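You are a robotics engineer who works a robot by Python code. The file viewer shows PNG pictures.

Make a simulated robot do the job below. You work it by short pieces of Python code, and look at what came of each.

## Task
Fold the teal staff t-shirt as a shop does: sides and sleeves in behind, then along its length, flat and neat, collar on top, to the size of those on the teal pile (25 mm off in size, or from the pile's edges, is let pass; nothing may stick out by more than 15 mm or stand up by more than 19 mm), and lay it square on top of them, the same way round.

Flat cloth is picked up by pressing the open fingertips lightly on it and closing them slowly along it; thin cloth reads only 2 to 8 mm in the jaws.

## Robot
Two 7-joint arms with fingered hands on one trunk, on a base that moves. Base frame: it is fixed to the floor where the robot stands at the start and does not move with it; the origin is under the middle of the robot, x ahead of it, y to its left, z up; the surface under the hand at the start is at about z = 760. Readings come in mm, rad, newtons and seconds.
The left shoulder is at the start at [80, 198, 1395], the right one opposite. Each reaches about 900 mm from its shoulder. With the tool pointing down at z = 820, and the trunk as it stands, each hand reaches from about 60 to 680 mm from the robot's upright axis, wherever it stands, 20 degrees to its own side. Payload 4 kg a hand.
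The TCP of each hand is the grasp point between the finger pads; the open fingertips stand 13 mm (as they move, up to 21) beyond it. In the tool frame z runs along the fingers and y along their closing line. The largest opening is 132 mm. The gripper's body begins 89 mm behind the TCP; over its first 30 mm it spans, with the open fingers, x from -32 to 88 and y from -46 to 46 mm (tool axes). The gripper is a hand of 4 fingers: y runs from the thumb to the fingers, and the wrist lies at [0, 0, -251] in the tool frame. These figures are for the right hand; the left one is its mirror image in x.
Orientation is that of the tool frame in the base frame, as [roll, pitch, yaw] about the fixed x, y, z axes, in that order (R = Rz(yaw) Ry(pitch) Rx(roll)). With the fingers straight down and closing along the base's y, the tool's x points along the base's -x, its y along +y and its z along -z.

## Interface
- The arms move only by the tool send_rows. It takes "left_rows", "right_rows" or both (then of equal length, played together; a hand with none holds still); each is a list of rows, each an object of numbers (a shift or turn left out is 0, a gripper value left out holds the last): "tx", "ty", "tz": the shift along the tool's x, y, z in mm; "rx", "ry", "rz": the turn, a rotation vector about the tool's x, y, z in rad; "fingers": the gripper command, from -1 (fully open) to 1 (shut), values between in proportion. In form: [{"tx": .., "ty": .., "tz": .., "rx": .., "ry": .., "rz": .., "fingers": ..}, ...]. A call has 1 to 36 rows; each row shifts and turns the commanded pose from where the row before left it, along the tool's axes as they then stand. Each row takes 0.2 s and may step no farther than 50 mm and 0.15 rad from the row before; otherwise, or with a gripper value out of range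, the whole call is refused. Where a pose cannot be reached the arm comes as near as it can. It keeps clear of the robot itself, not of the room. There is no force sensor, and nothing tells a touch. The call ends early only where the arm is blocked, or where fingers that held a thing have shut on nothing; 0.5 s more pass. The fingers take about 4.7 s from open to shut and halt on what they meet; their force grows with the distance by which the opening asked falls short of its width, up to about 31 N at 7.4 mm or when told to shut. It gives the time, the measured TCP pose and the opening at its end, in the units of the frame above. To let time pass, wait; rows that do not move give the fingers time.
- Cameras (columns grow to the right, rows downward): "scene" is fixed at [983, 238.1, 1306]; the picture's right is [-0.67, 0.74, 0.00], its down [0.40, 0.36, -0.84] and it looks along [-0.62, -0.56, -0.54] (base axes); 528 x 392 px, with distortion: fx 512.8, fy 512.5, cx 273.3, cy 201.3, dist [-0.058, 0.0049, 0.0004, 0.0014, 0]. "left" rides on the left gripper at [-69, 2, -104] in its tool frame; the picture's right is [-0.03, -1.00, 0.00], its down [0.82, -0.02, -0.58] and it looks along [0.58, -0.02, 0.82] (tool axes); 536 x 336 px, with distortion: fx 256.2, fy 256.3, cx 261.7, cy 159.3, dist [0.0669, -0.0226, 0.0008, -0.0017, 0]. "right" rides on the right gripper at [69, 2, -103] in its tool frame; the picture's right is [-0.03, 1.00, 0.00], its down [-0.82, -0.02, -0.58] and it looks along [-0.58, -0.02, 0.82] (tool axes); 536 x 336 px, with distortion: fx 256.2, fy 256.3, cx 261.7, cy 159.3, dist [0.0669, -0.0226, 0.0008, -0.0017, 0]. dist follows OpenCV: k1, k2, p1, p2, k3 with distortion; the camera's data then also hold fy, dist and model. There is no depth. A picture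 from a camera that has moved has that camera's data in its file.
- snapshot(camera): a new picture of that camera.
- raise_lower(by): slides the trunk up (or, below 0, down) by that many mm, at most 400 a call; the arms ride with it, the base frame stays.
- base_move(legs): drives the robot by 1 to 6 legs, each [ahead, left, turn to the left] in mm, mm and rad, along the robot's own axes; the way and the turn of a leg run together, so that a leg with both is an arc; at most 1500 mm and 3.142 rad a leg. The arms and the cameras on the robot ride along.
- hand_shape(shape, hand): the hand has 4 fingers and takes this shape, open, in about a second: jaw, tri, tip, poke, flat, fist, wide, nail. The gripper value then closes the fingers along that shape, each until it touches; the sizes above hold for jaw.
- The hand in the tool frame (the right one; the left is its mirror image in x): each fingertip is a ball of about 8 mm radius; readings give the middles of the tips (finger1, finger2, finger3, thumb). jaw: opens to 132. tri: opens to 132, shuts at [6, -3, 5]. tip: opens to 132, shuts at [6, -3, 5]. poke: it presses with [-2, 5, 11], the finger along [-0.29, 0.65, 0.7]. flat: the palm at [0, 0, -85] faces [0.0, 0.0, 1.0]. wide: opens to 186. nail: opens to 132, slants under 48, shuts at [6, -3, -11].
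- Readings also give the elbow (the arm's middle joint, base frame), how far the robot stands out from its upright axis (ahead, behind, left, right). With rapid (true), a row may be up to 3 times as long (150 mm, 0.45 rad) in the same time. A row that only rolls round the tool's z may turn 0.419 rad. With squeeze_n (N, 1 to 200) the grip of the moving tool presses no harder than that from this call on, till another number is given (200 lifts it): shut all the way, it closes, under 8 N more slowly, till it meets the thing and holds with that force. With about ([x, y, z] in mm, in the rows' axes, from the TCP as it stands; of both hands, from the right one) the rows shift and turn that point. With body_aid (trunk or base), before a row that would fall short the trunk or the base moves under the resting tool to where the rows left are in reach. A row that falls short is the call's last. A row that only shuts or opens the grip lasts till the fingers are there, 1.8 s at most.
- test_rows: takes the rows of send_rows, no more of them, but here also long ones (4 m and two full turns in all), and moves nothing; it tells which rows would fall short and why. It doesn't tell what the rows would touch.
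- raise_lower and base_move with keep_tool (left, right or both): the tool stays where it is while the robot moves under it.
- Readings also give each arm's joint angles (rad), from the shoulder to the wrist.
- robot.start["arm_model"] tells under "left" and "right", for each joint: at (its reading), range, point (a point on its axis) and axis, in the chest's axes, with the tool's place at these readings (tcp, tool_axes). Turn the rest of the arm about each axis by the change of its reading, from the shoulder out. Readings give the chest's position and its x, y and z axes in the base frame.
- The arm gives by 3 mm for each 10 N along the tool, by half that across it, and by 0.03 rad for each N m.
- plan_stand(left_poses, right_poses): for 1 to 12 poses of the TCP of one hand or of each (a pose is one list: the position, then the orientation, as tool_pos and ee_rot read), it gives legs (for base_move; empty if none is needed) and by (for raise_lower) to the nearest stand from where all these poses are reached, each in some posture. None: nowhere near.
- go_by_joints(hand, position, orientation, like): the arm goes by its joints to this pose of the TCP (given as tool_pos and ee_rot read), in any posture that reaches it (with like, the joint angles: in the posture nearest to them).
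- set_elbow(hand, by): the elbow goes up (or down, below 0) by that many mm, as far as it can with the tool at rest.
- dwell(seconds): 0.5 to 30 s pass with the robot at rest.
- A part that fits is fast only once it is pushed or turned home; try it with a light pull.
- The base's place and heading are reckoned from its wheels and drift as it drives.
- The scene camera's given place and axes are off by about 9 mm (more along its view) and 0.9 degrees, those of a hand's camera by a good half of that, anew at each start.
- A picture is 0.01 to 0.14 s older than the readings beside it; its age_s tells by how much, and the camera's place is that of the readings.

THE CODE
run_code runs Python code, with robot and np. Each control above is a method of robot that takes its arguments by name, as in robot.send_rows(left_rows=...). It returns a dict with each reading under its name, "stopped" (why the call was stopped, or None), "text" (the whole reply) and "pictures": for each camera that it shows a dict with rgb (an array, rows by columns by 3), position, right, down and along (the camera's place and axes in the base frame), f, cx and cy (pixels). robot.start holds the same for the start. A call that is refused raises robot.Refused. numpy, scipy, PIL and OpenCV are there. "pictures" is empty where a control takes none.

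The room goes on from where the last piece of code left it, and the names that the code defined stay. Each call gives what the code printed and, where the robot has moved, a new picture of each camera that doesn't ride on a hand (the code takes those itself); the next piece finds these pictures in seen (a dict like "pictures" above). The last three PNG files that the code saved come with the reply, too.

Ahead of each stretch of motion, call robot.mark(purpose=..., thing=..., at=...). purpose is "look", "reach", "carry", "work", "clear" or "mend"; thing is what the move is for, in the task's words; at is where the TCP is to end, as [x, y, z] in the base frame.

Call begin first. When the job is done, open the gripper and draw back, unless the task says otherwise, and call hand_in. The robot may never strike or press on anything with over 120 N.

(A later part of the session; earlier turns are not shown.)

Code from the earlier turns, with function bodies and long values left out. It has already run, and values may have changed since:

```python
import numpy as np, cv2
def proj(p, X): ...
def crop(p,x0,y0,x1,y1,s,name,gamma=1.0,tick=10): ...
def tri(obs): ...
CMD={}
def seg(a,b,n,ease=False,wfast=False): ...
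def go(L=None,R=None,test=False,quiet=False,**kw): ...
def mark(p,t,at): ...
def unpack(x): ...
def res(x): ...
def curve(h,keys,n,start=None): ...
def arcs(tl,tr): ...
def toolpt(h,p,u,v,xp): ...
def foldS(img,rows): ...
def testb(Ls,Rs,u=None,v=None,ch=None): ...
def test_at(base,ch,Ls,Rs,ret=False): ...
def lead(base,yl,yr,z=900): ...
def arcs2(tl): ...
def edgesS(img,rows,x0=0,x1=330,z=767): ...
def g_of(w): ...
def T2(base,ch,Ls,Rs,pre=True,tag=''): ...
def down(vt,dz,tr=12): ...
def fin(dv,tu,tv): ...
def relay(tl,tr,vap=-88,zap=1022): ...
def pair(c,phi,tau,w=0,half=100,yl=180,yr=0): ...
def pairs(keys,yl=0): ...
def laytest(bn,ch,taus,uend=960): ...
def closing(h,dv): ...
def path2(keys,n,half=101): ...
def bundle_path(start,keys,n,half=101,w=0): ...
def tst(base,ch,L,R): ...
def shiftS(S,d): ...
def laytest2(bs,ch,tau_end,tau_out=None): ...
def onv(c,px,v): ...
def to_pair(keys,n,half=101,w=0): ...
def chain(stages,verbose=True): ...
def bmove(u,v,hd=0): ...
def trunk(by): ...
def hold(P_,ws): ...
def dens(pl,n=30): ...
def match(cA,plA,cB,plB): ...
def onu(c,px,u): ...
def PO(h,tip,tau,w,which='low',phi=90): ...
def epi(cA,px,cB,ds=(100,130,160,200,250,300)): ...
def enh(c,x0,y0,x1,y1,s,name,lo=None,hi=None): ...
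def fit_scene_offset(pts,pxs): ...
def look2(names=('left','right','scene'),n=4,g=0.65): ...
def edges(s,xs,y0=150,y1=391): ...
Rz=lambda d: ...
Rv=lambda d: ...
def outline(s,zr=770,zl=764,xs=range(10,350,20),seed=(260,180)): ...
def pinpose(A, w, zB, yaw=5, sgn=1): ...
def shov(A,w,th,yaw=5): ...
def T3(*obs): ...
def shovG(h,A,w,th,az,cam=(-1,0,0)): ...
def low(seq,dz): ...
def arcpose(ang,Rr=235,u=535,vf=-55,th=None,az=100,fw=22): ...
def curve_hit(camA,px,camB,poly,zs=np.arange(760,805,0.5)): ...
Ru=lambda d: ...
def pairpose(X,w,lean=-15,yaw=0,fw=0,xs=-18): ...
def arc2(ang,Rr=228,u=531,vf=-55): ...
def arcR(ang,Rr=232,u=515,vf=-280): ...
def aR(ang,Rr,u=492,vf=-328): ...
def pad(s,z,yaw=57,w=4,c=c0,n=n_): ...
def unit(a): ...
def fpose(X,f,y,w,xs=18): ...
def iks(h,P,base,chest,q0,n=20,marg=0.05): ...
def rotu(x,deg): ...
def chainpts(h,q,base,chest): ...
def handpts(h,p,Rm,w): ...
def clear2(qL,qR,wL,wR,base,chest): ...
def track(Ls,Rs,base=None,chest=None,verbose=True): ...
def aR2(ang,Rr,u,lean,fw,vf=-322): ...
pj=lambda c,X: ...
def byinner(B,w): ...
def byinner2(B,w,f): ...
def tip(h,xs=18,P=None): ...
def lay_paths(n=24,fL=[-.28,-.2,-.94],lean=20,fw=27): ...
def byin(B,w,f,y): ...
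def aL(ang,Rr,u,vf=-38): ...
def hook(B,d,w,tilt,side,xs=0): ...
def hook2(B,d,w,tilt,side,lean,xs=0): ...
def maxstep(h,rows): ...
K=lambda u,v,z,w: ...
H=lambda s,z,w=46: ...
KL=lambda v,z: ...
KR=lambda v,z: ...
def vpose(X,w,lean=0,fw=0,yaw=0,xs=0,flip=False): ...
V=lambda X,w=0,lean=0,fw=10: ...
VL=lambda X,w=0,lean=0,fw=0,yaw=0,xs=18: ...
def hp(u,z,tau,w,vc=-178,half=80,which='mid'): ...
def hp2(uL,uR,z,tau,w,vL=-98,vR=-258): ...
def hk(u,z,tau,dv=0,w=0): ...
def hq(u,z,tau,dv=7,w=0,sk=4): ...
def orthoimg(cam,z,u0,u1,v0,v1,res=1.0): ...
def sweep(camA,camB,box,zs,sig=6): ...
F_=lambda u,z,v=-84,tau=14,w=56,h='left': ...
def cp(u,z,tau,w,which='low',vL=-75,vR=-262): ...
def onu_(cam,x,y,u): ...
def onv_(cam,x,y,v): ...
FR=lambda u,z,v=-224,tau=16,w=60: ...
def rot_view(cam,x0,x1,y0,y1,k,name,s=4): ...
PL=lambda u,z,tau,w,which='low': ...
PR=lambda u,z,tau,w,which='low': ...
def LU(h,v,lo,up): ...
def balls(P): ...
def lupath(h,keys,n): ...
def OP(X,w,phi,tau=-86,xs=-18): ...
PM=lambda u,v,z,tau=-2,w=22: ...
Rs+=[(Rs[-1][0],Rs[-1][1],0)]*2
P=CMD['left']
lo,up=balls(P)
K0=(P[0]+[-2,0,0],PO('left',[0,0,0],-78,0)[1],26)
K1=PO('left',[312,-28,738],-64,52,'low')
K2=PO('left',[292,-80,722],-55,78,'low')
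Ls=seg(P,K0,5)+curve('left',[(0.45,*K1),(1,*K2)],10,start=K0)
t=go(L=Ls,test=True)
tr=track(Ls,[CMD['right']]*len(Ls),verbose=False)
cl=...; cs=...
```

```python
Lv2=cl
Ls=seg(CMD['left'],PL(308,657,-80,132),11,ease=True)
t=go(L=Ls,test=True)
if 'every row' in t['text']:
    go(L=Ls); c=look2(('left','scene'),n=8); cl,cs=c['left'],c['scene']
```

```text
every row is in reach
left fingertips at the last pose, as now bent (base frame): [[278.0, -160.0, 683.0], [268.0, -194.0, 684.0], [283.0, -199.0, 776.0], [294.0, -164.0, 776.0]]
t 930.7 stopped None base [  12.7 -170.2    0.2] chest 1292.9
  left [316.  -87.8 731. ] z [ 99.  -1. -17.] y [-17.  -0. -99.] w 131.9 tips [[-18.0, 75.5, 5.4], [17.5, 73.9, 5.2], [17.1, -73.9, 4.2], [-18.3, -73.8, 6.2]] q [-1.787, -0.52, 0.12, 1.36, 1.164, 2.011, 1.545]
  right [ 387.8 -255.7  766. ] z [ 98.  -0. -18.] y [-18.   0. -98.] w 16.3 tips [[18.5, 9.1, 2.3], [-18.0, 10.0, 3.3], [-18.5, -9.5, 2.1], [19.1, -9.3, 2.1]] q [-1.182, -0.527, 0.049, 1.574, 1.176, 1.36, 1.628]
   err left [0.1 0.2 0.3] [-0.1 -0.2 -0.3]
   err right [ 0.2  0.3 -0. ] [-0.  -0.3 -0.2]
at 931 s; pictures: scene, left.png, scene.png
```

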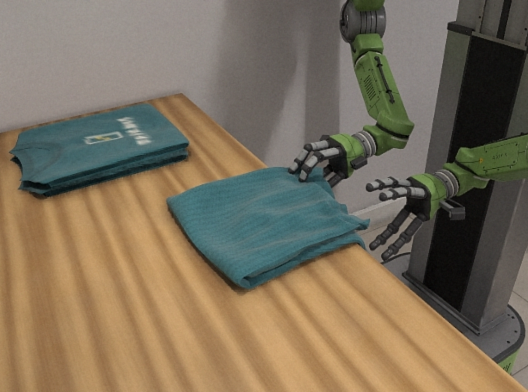

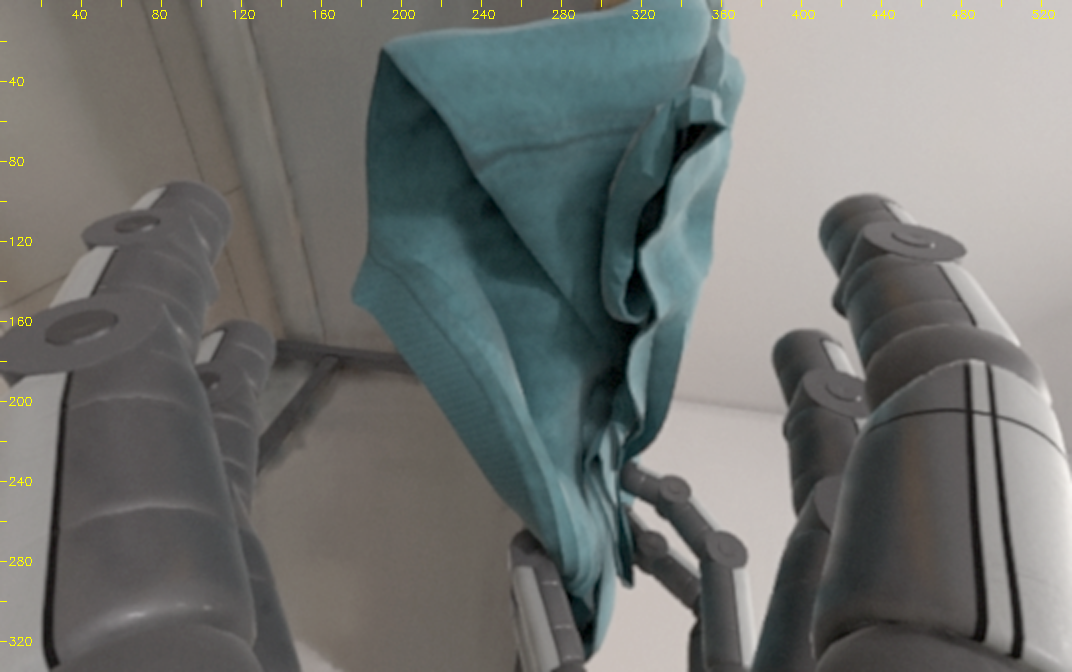

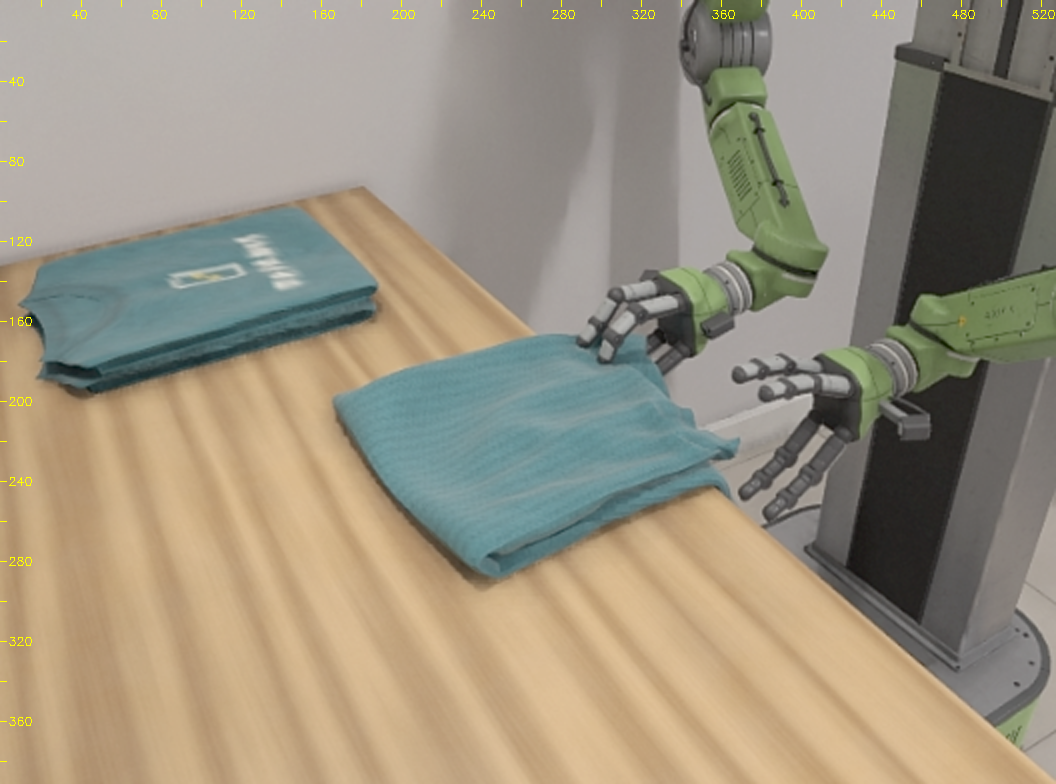

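```python
for nm,a,b_ in [('fold end',(212,30),(191,23)),('neckL',(199,132),(175,149)),('collar seam',(206,120),(183,128)),('hem corner',(338,61),(347,43)),('flap seam',(306,172),(315,159)),('sleeve seam',(241,83),(238,86)),('hem dip',(313,132),(319,126))]:
    print(nm,tri([(Lv2,a),(cl,b_)]))
print([onu_(cl,371,40,u).round() for u in (400,420,440)],[onu_(cl,356,100,u).round() for u in (400,420,440)])
```

```text
fold end (array([372.7, -44. , 677. ]), [0.2, 0.2])
neckL (array([ 369.3, -131.3,  652.1]), [0.2, 0.2])
collar seam (array([ 373. , -116. ,  659.9]), [1.6, 1.6])
hem corner (array([382.4, -51.4, 766.6]), [0.1, 0.1])
flap seam (array([ 376.6, -131.5,  760.1]), [0.7, 0.7])
sleeve seam (array([369.1, -75.3, 704.2]), [1.6, 1.6])
hem dip (array([ 381.2, -102.7,  758.7]), [2.3, 2.3])
[array([400., -53., 783.]), array([420., -56., 787.]), array([440., -60., 791.])] [array([400., -92., 783.]), array([420., -99., 787.]), array([ 440., -107.,  791.])]
at 931 s; pictures: none, as the robot has not moved
```

```python
S1_=curve('left',[(0.3,*PL(335,650,-88,132)),(1,*PL(431,649,-95,132))],11)
S2_=curve('left',[(0.1,*PL(428,657,-95,130)),(0.35,*PL(398,669,-93,118)),(0.62,*PL(371,703,-90,96)),(0.85,*PL(361,738,-87,72)),(1,*PL(364,747,-85,62))],20,start=S1_[-1])
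Ls=S1_+S2_
t=go(L=Ls,test=True); tr=track(Ls,[CMD['right']]*len(Ls),verbose=False); print(min(int(x[4][0]) for x in tr),maxstep('left',Ls))
print([(balls(P)[0][[0,2]].tolist(),balls(P)[1][[0,2]].tolist()) for P in Ls[::2]])
if 'every row' in t['text'] and min(x[4][0] for x in tr)>10:
    go(L=Ls); c=look2(n=8); cl,cr,cs=c['left'],c['right'],c['scene']
```

```text
every row is in reach
left fingertips at the last pose, as now bent (base frame): [[325.0, -174.0, 711.0], [314.0, -208.0, 712.0], [326.0, -212.0, 859.0], [338.0, -178.0, 859.0]]
58 (np.float64(15.134361060509642), np.float64(0.04231101216955967))
[([315.0, 654.0], [334.0, 801.0]), ([332.0, 650.0], [339.0, 798.0]), ([350.0, 649.0], [351.0, 797.0]), ([372.0, 649.0], [369.0, 797.0]), ([399.0, 649.0], [391.0, 797.0]), ([431.0, 649.0], [418.0, 796.0]), ([428.0, 657.0], [415.0, 802.0]), ([418.0, 662.0], [408.0, 803.0]), ([404.0, 666.0], [396.0, 802.0]), ([392.0, 674.0], [387.0, 803.0]), ([381.0, 686.0], [378.0, 808.0]), ([372.0, 700.0], [372.0, 814.0]), ([366.0, 716.0], [368.0, 820.0]), ([362.0, 732.0], [366.0, 825.0]), ([361.0, 742.0], [367.0, 826.0]), ([364.0, 747.0], [371.0, 825.0])]
t 937.3 stopped None base [  12.7 -170.2    0.2] chest 1292.9
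  left [363.2 -87.9 786.4] z [100.  -0.  -9.] y [  -9.    0. -100.] w 61.5 tips [[-17.8, 38.3, 4.8], [18.4, 37.7, 5.0], [17.5, -37.6, 4.4], [-17.9, -38.1, 5.8]] q [-1.393, -0.613, 0.176, 1.499, 1.066, 1.637, 1.581]
  right [ 387.8 -255.7  766. ] z [ 98.  -0. -18.] y [-18.   0. -98.] w 16.3 tips [[18.5, 9.1, 2.3], [-18.0, 10.0, 3.3], [-18.5, -9.5, 2.1], [19.1, -9.3, 2.1]] q [-1.182, -0.527, 0.049, 1.574, 1.176, 1.36, 1.628]
   err left [0.7 0.1 0.1] [ 0.1 -0.  -0.1]
   err right [ 0.2  0.3 -0. ] [-0.  -0.3 -0.2]
at 941 s; pictures: scene, left.png, right.png, scene.png
```

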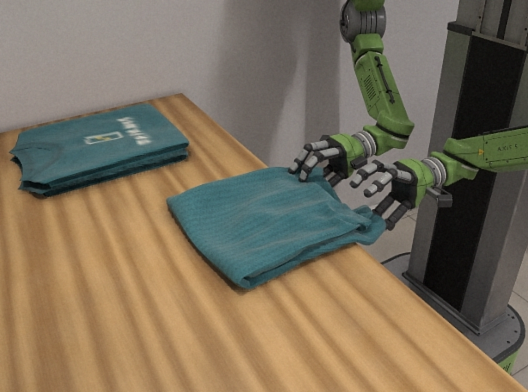

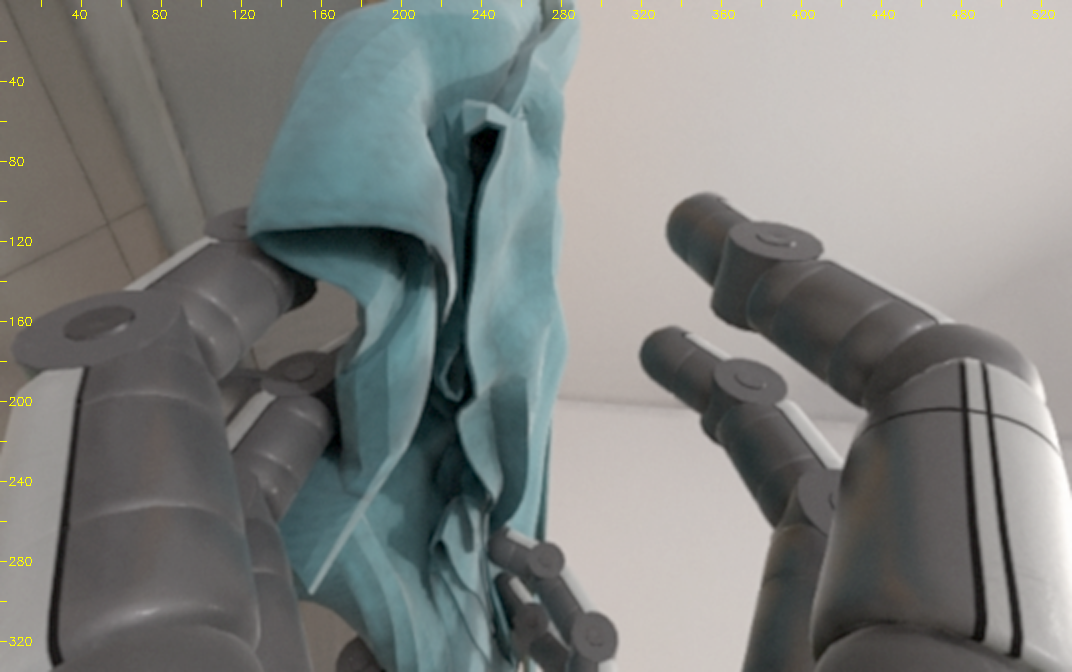

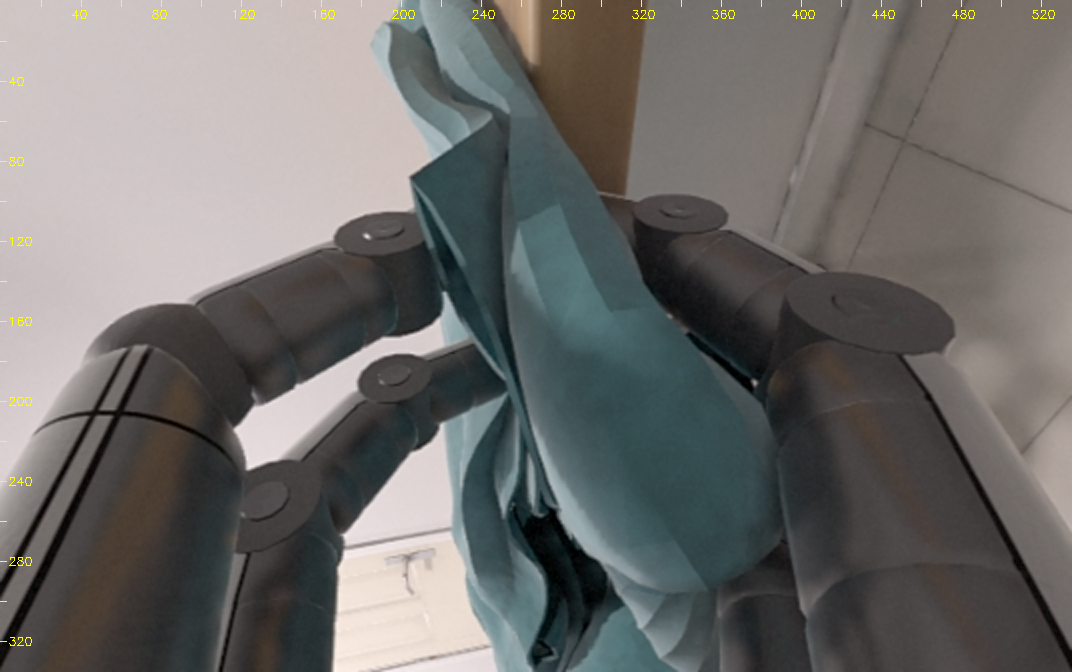

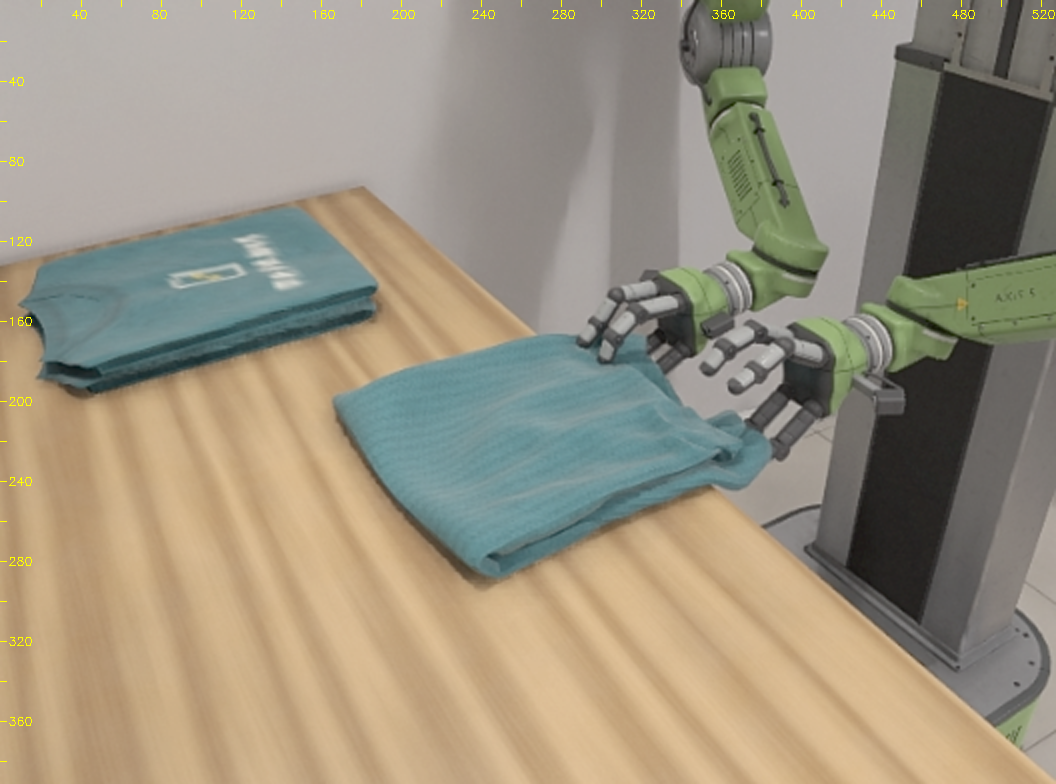

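```python
rot_view(cl,100,300,0,336,1,'a.png',3.5); enh(cs,320,180,410,260,12,'b.png')
print(cl['position'])
for nm,p in [('corner',(123,114)),('fold mid',(145,50)),('fold',(160,15)),('panel edge',(178,150)),('panel edge2',(170,195)),('panel edge3',(178,240)),('neck',(154,296)),('flap edge',(205,114))]:
    print(nm,[onv_(cl,*p,v).round().tolist() for v in (-35,-45,-70,-106,-130)])
for p in [(383,228),(378,237),(368,243),(360,242)]: print(p,[onv_(cs,p[0]+1,p[1]+3,v).round().tolist() for v in (-35,-45,-55)])
```

```text
[260.8 -20.1 791.9]
corner [[290.0, -35.0, 772.0], [309.0, -45.0, 758.0], [357.0, -70.0, 725.0], [427.0, -106.0, 677.0], [474.0, -130.0, 644.0]]
fold mid [[322.0, -35.0, 760.0], [363.0, -45.0, 738.0], [466.0, -70.0, 684.0], [613.0, -106.0, 607.0], [712.0, -130.0, 555.0]]
fold [[379.0, -35.0, 740.0], [458.0, -45.0, 705.0], [655.0, -70.0, 618.0], [940.0, -106.0, 493.0], [1130.0, -130.0, 409.0]]
panel edge [[282.0, -35.0, 781.0], [297.0, -45.0, 775.0], [333.0, -70.0, 757.0], [385.0, -106.0, 732.0], [420.0, -130.0, 715.0]]
panel edge2 [[276.0, -35.0, 783.0], [286.0, -45.0, 777.0], [311.0, -70.0, 763.0], [347.0, -106.0, 742.0], [372.0, -130.0, 728.0]]
panel edge3 [[272.0, -35.0, 785.0], [279.0, -45.0, 781.0], [297.0, -70.0, 770.0], [323.0, -106.0, 755.0], [340.0, -130.0, 745.0]]
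neck [[268.0, -35.0, 785.0], [273.0, -45.0, 781.0], [284.0, -70.0, 770.0], [302.0, -106.0, 755.0], [313.0, -130.0, 745.0]]
flap edge [[291.0, -35.0, 782.0], [312.0, -45.0, 775.0], [362.0, -70.0, 759.0], [436.0, -106.0, 735.0], [485.0, -130.0, 719.0]]
(383, 228) [[362.0, -35.0, 773.0], [352.0, -45.0, 763.0], [342.0, -55.0, 753.0]]
(378, 237) [[371.0, -35.0, 757.0], [361.0, -45.0, 747.0], [351.0, -55.0, 737.0]]
(368, 243) [[392.0, -35.0, 753.0], [383.0, -45.0, 742.0], [374.0, -55.0, 732.0]]
(360, 242) [[410.0, -35.0, 762.0], [401.0, -45.0, 752.0], [392.0, -55.0, 741.0]]
at 941 s; pictures: a.png, b.png
```

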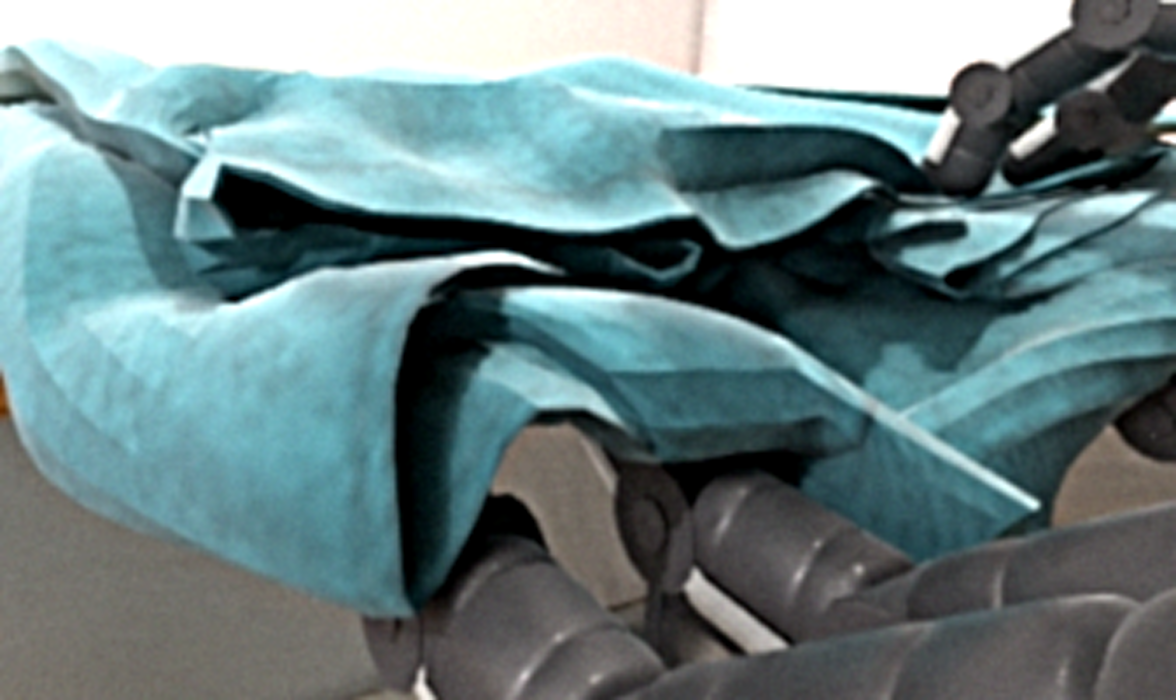

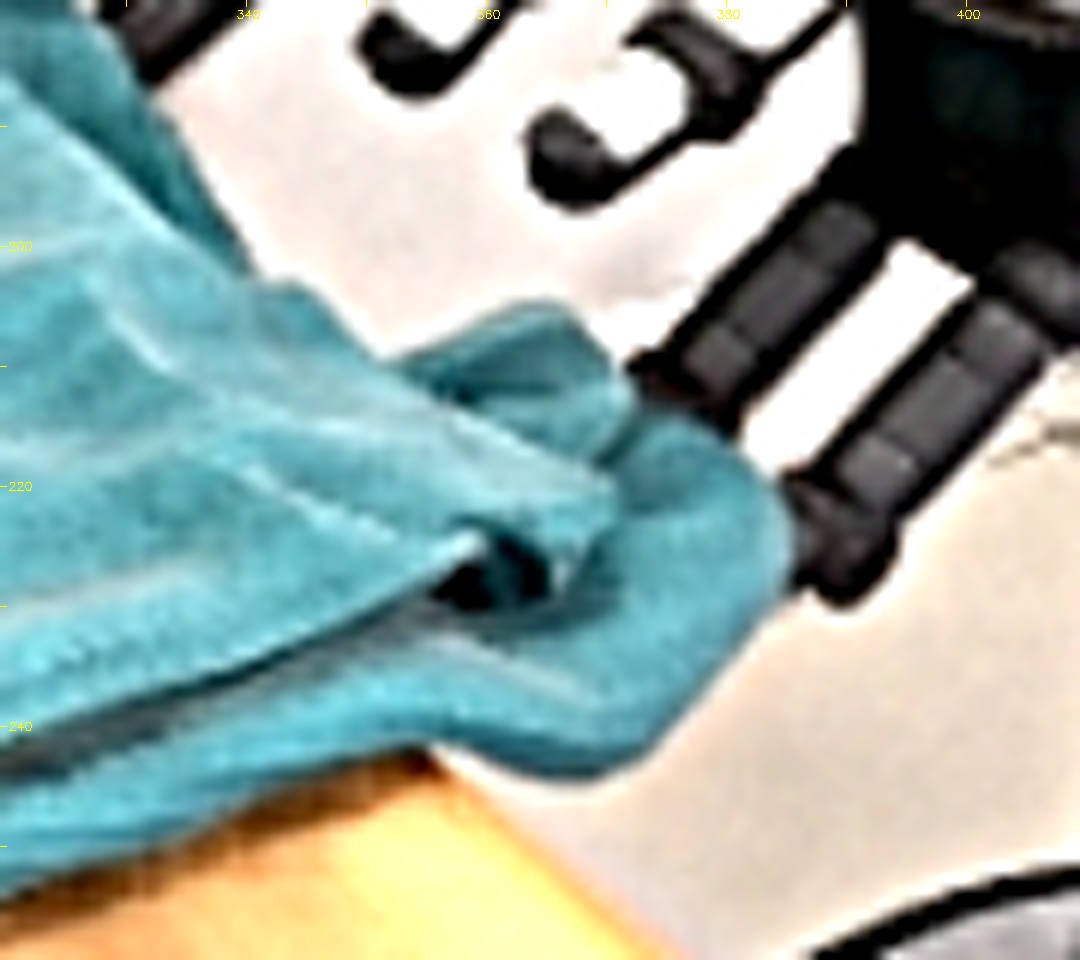

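```python
for P_ in balls(CMD['left']): print(P_,np.round(proj(cs,P_+[0,18,0]),1),np.round(proj(cs,P_-[0,18,0]),1))
def epi_s(p,vs):
    out=[]
    for v in vs:
        X=onv_(cl,*p,v); out.append((X.round().tolist(),(np.array(proj(cs,X))-[2,3]).round().tolist()))
    return out
for nm,p,vs in [('corner',(123,114),(-45,-50,-55,-60)),('flap edge top',(218,125),(-55,-60,-65,-70,-80)),('panel ridge',(215,190),(-80,-90,-100,-110)),('panel ridge2',(190,240),(-100,-110,-120,-130)),('neck',(154,296),(-115,-130,-145)),('valley',(213,60),(-42,-46,-50,-55)),('hem corner',(232,50),(-48,-52,-56))]:
    print(nm,epi_s(p,vs))
```

```text
[364. -88. 747.] [368.7 233.1] [356.4 223. ]
[371. -88. 825.] [369.8 197.5] [356.8 188. ]
corner [([309.0, -45.0, 758.0], [400.0, 223.0]), ([319.0, -50.0, 752.0], [394.0, 226.0]), ([328.0, -55.0, 745.0], [387.0, 229.0]), ([338.0, -60.0, 738.0], [381.0, 233.0])]
flap edge top [([325.0, -55.0, 774.0], [391.0, 216.0]), ([335.0, -60.0, 772.0], [385.0, 217.0]), ([344.0, -65.0, 769.0], [379.0, 218.0]), ([353.0, -70.0, 767.0], [373.0, 219.0]), ([372.0, -80.0, 762.0], [361.0, 222.0])]
panel ridge [([325.0, -80.0, 771.0], [381.0, 210.0]), ([336.0, -90.0, 768.0], [373.0, 211.0]), ([347.0, -100.0, 764.0], [365.0, 211.0]), ([357.0, -110.0, 761.0], [357.0, 212.0])]
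panel ridge2 [([319.0, -100.0, 762.0], [376.0, 208.0]), ([326.0, -110.0, 758.0], [370.0, 208.0]), ([334.0, -120.0, 754.0], [363.0, 208.0]), ([341.0, -130.0, 750.0], [357.0, 209.0])]
neck [([306.0, -115.0, 751.0], [376.0, 207.0]), ([313.0, -130.0, 745.0], [368.0, 207.0]), ([320.0, -145.0, 738.0], [360.0, 207.0])]
valley [([343.0, -42.0, 770.0], [387.0, 224.0]), ([358.0, -46.0, 766.0], [379.0, 228.0]), ([374.0, -50.0, 762.0], [370.0, 231.0]), ([392.0, -55.0, 756.0], [360.0, 235.0])]
hem corner [([384.0, -48.0, 768.0], [367.0, 230.0]), ([402.0, -52.0, 765.0], [357.0, 234.0]), ([419.0, -56.0, 761.0], [347.0, 237.0])]
at 941 s; pictures: none, as the robot has not moved
```

```python
Ls=lupath('left',[(0.25,-88,366,733,366,812),(0.75,-88,392,731,390,810),(1,-88,399,737,399,808)],14)
t=go(L=Ls,test=True)
if 'every row' in t['text']:
    go(L=Ls); c=look2(n=8); cl,cr,cs=c['left'],c['right'],c['scene']
    enh(cs,320,180,410,260,12,'b.png'); crop(cl,0,0,536,336,2,'d.png',0.65,20)
```

```text
every row is in reach
left fingertips at the last pose, as now bent (base frame): [[361.0, -185.0, 733.0], [350.0, -220.0, 733.0], [350.0, -220.0, 811.0], [361.0, -185.0, 811.0]]
t 947.7 stopped None base [  12.7 -170.2    0.2] chest 1292.9
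  left [393.4 -88.2 773. ] z [100.  -0.   0.] y [   0.   -0. -100.] w 55.1 tips [[-17.9, 37.3, 5.5], [17.7, 37.2, 5.8], [17.6, -35.1, 5.0], [-18.2, -34.9, 5.1]] q [-1.155, -0.494, 0.119, 1.34, 0.901, 1.461, 1.801]
  right [ 387.8 -255.7  766. ] z [ 98.  -0. -18.] y [-18.   0. -98.] w 16.3 tips [[18.5, 9.1, 2.3], [-18.0, 10.0, 3.3], [-18.5, -9.5, 2.1], [19.1, -9.3, 2.1]] q [-1.182, -0.527, 0.049, 1.574, 1.176, 1.36, 1.628]
   err left [-0.6 -0.2  0.5] [-0.1 -0.1 -0. ]
   err right [ 0.2  0.3 -0. ] [-0.  -0.3 -0.2]
at 949 s; pictures: scene, scene.png, b.png, d.png
```

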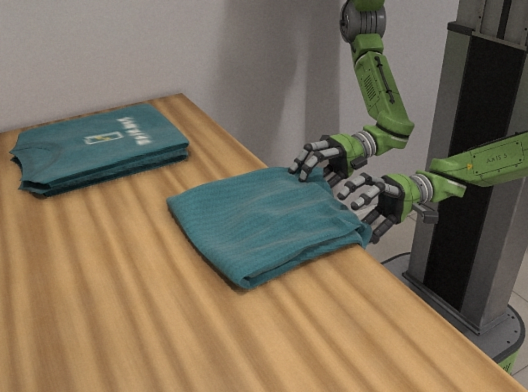

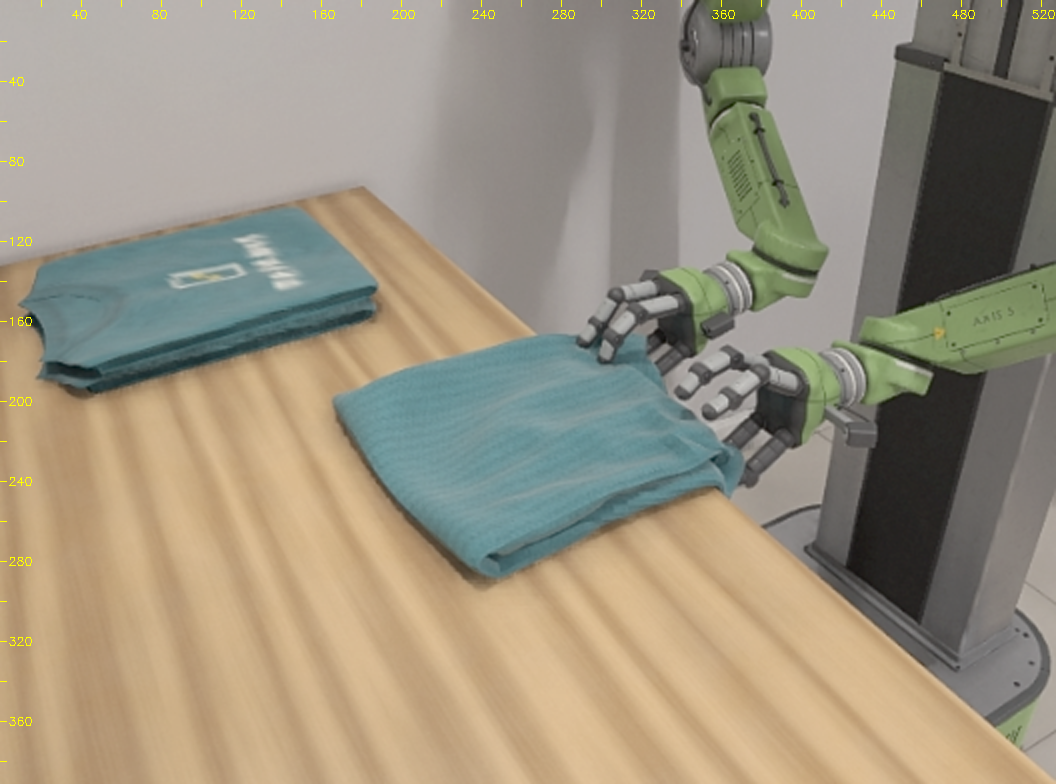

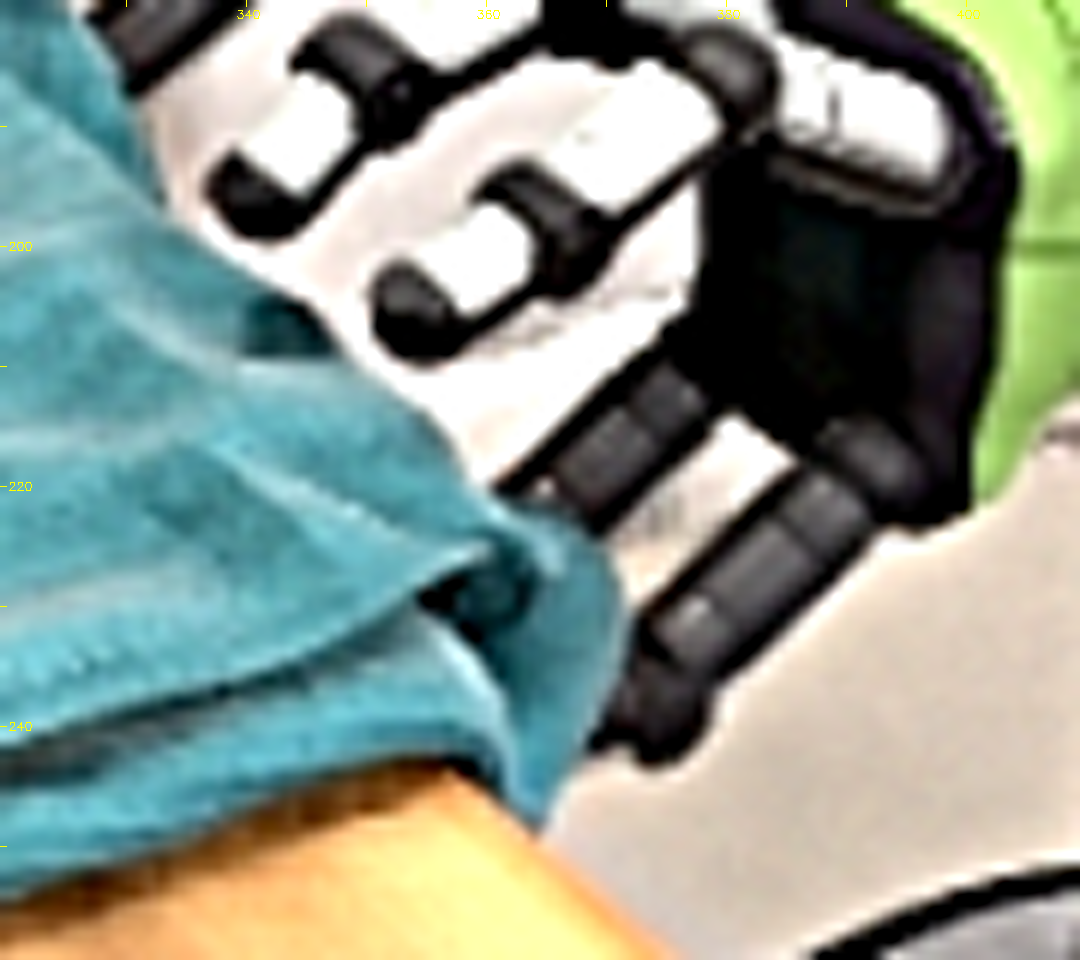

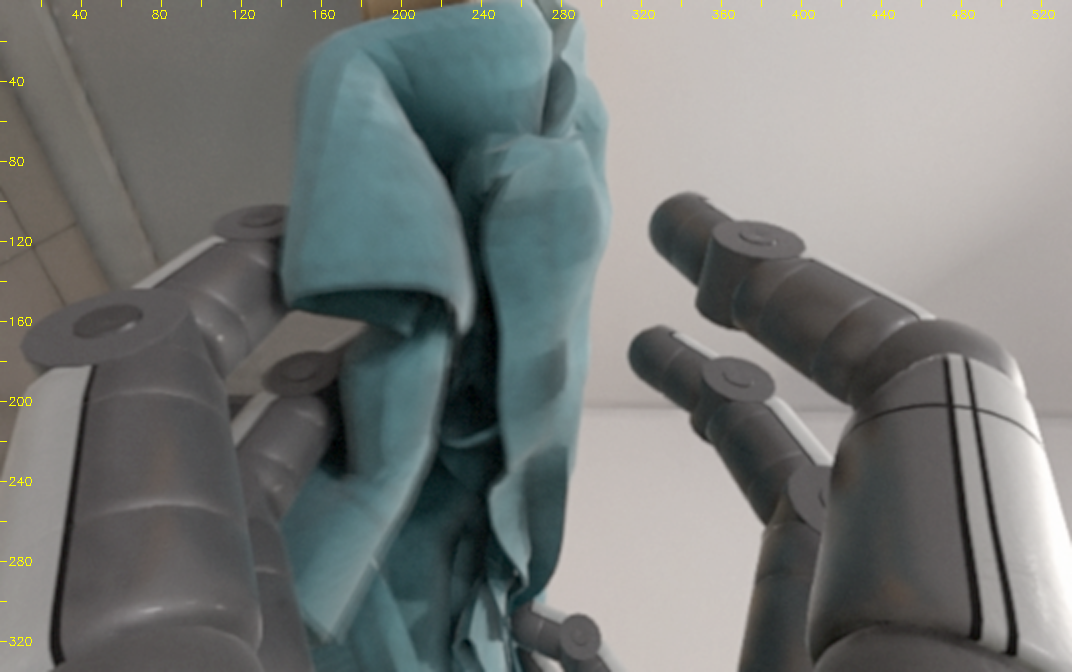

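```python
mark('mend','teal staff t-shirt: collar end',[392,-88,720])
Ls=curve('left',[(0.35,*PL(378,722,-90,74)),(0.7,*PL(375,678,-92,108)),(1,*PL(385,645,-94,132))],18)
print([(balls(P)[0][[0,2]].tolist(),balls(P)[1][[0,2]].tolist()) for P in Ls[::2]])
t=go(L=Ls,test=True)
if 'every row' in t['text']:
    go(L=Ls); c=look2(('left','scene'),n=8); cl,cs=c['left'],c['scene']
```

```text
[([395.0, 735.0], [395.0, 809.0]), ([386.0, 731.0], [386.0, 811.0]), ([380.0, 726.0], [380.0, 812.0]), ([377.0, 719.0], [377.0, 812.0]), ([376.0, 706.0], [374.0, 810.0]), ([375.0, 690.0], [372.0, 805.0]), ([375.0, 675.0], [371.0, 801.0]), ([378.0, 663.0], [371.0, 798.0]), ([382.0, 651.0], [373.0, 794.0])]
every row is in reach
left fingertips at the last pose, as now bent (base frame): [[345.0, -180.0, 683.0], [334.0, -215.0, 683.0], [329.0, -213.0, 753.0], [340.0, -179.0, 753.0]]
t 952.9 stopped None base [  12.7 -170.2    0.2] chest 1292.9
  left [374.9 -88.2 718.3] z [100.  -0.   7.] y [   7.   -1. -100.] w 131.6 tips [[-18.3, 74.0, 5.7], [17.9, 73.0, 6.0], [18.3, -74.3, 5.6], [-18.3, -74.5, 4.7]] q [-1.297, -0.244, -0.023, 0.958, 0.771, 1.745, 1.944]
  right [ 387.8 -255.8  765.9] z [ 98.  -0. -18.] y [-18.   0. -98.] w 16.3 tips [[18.5, 9.1, 2.3], [-18.0, 10.0, 3.3], [-18.5, -9.5, 2.1], [19.1, -9.3, 2.1]] q [-1.182, -0.527, 0.049, 1.574, 1.176, 1.36, 1.628]
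   err left [ 0.  -0.2 -0.2] [-0.4 -0.1 -0.1]
   err right [ 0.2  0.2 -0.1] [-0.  -0.3 -0.2]
at 955 s; pictures: scene, left.png, scene.png
```

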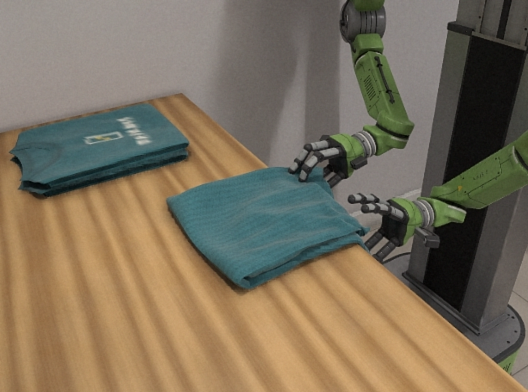

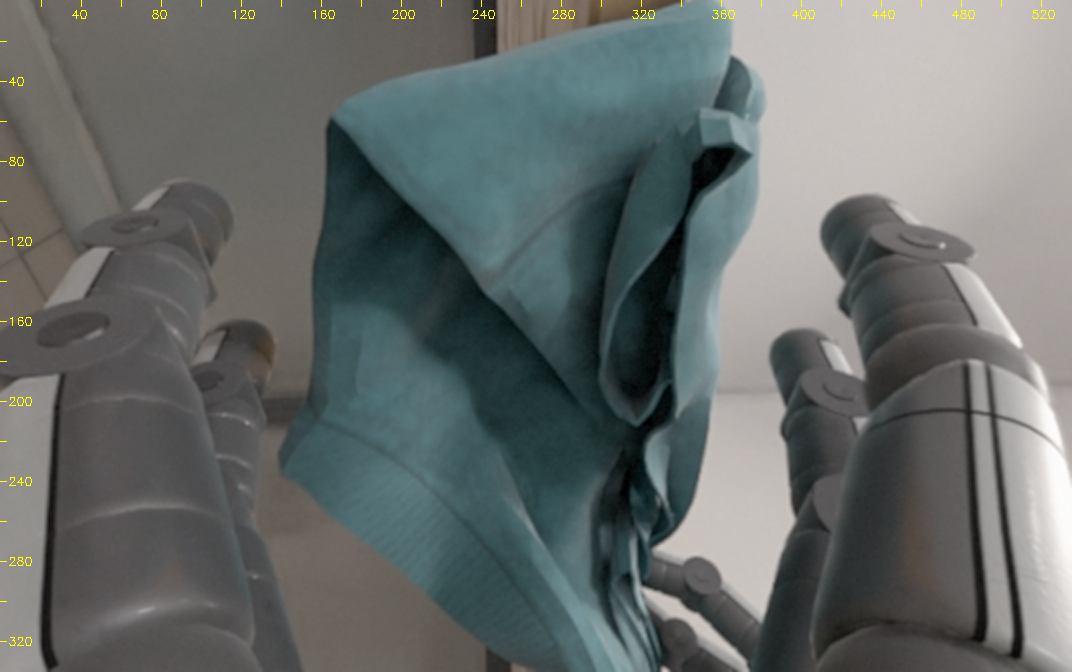

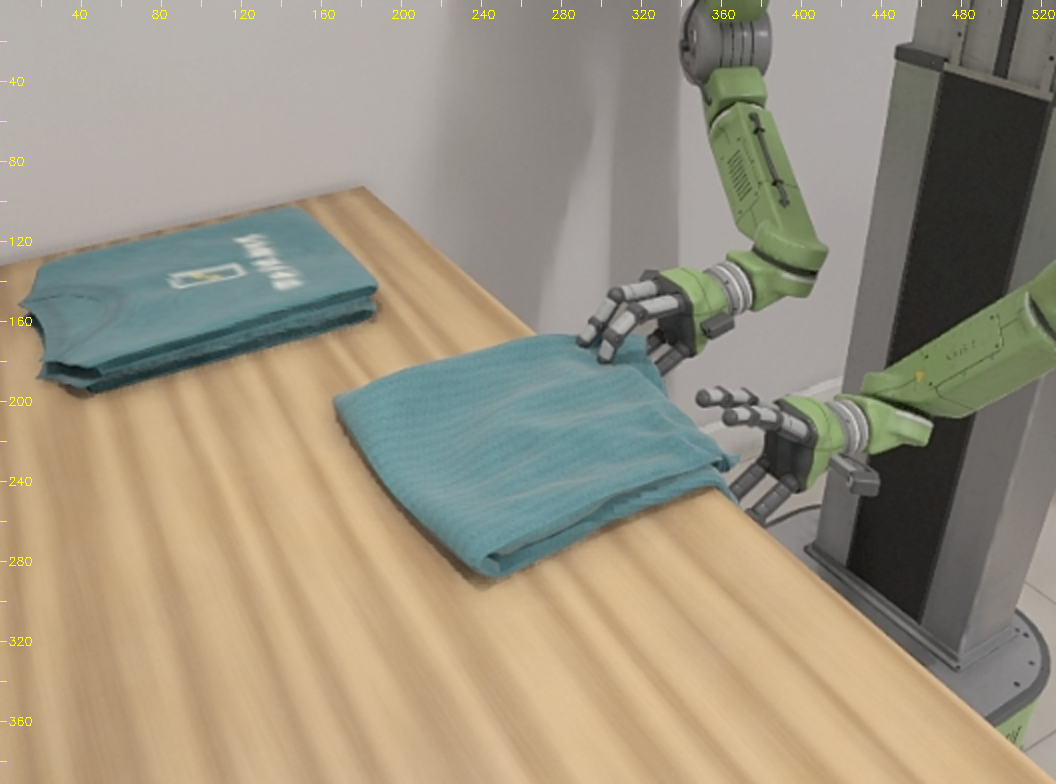

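```python
for X in [(372.7,-44,677),(369.3,-131.3,652.1),(382.4,-51.4,766.6)]: print(np.round(proj(cl,X)))
for nm,p in [('fold end',(163,59)),('edge',(157,135)),('edge2',(155,200)),('neck',(138,233))]: print(nm,[onu_(cl,*p,u).round().tolist() for u in (360,370,380)])
Lv3=cl
Ls=curve('left',[(0.6,*PL(428,648,-95,132)),(0.8,*PL(432,657,-94,132)),(1,*PL(430,668,-92,132))],10)
t=go(L=Ls,test=True)
if 'every row' in t['text']:
    go(L=Ls); c=look2(('left','scene'),n=8); cl,cs=c['left'],c['scene']
```

```text
[155.  52.]
[140. 226.]
[381.  67.]
fold end [[360.0, -43.0, 683.0], [370.0, -46.0, 680.0], [380.0, -48.0, 677.0]]
edge [[360.0, -70.0, 675.0], [370.0, -76.0, 672.0], [380.0, -82.0, 668.0]]
edge2 [[360.0, -104.0, 668.0], [370.0, -113.0, 663.0], [380.0, -123.0, 659.0]]
neck [[360.0, -125.0, 656.0], [370.0, -137.0, 650.0], [380.0, -149.0, 644.0]]
every row is in reach
left fingertips at the last pose, as now bent (base frame): [[391.0, -195.0, 668.0], [380.0, -229.0, 668.0], [375.0, -228.0, 816.0], [385.0, -193.0, 816.0]]
t 961.9 stopped None base [  12.7 -170.2    0.2] chest 1292.9
  left [423.2 -87.7 741.4] z [100.  -0.   4.] y [   4.    0. -100.] w 131.9 tips [[-18.3, 74.0, 5.7], [17.9, 73.0, 6.0], [18.3, -74.3, 5.6], [-18.3, -74.5, 4.7]] q [-0.953, -0.33, 0.052, 1.117, 0.714, 1.358, 2.03]
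  right [ 387.8 -255.7  766. ] z [ 98.  -0. -18.] y [-18.   0. -98.] w 16.3 tips [[18.5, 9.1, 2.3], [-18.0, 10.0, 3.3], [-18.5, -9.5, 2.1], [19.1, -9.3, 2.1]] q [-1.182, -0.527, 0.049, 1.574, 1.176, 1.36, 1.628]
   err left [ 0.8  0.3 -0.4] [ 0.2 -0.1 -0.1]
   err right [ 0.2  0.3 -0. ] [-0.  -0.3 -0.2]
at 962 s; pictures: scene, left.png, scene.png
```

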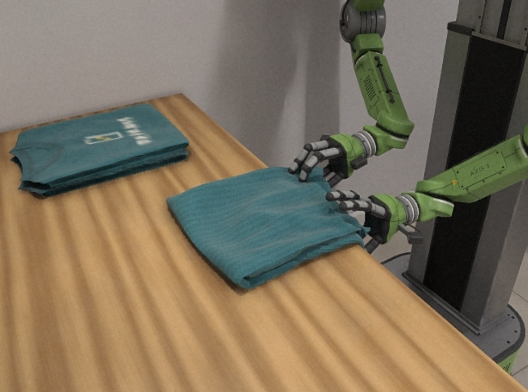

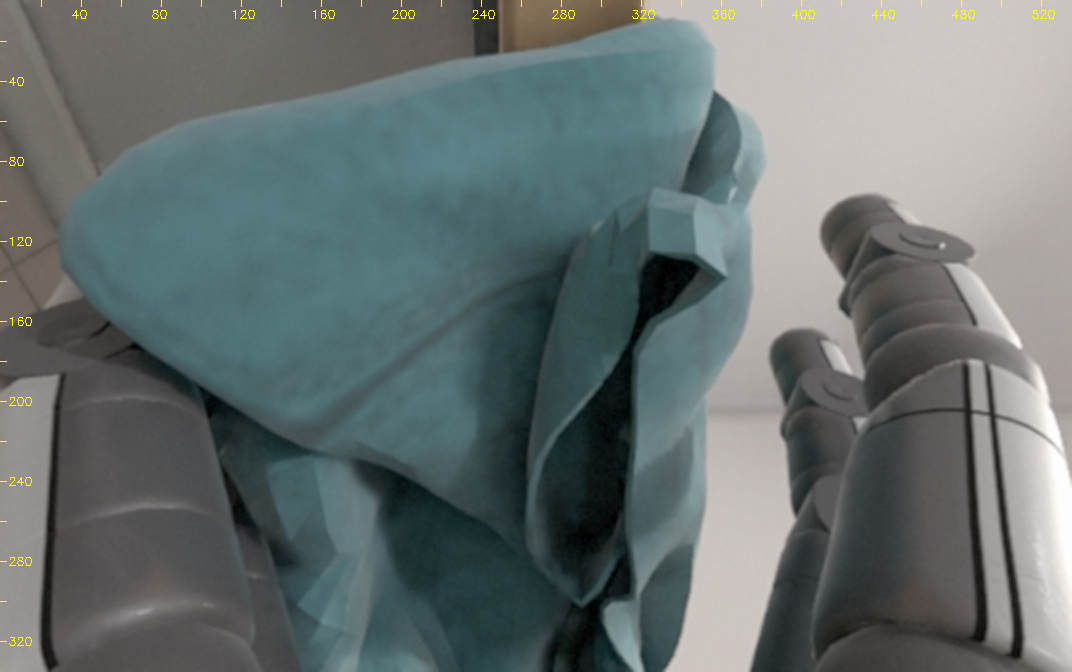

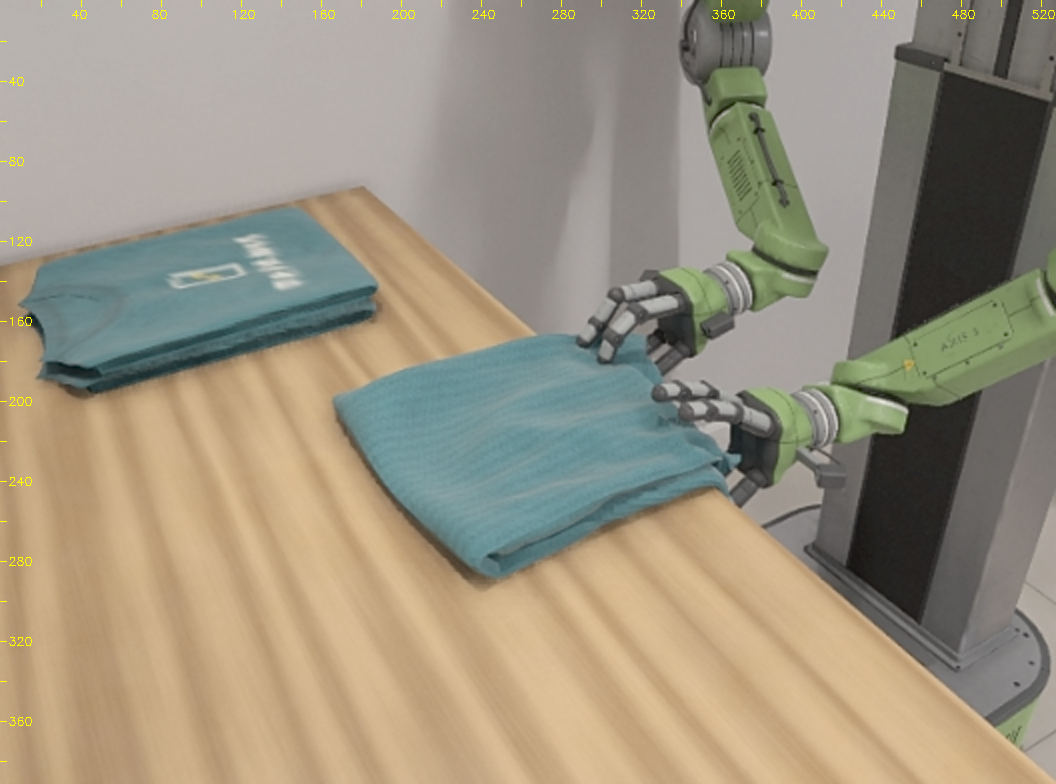

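```python
Ls=curve('left',[(0.3,*PL(410,682,-90,124)),(0.58,*PL(392,708,-87,108)),(0.85,*PL(388,735,-84,88)),(1,*PL(395,747,-83,74))],18)
t=go(L=Ls,test=True)
if 'every row' in t['text']:
    go(L=Ls); c=look2(('left','scene'),n=8); cl,cs=c['left'],c['scene']; enh(cs,320,180,410,260,12,'b.png')
```

```text
every row is in reach
left fingertips at the last pose, as now bent (base frame): [[354.0, -183.0, 718.0], [344.0, -218.0, 718.0], [361.0, -223.0, 865.0], [371.0, -188.0, 865.0]]
t 965.8 stopped None base [  12.7 -170.2    0.2] chest 1292.9
  left [395.7 -87.1 791.5] z [ 99.  -0. -12.] y [-12.   0. -99.] w 74.1 tips [[-18.3, 44.9, 5.2], [18.8, 45.1, 5.0], [16.8, -45.1, 5.3], [-18.1, -45.0, 5.5]] q [-1.122, -0.635, 0.223, 1.522, 1.107, 1.312, 1.656]
  right [ 387.8 -255.7  766. ] z [ 98.  -0. -18.] y [-18.   0. -98.] w 16.3 tips [[18.5, 9.1, 2.3], [-18.0, 10.0, 3.3], [-18.5, -9.5, 2.1], [19.1, -9.3, 2.1]] q [-1.182, -0.527, 0.049, 1.574, 1.176, 1.36, 1.628]
   err left [ 0.2  0.9 -0.8] [ 0.2 -0.1 -0.1]
   err right [ 0.2  0.3 -0. ] [-0.  -0.3 -0.2]
at 966 s; pictures: scene, left.png, scene.png, b.png
```

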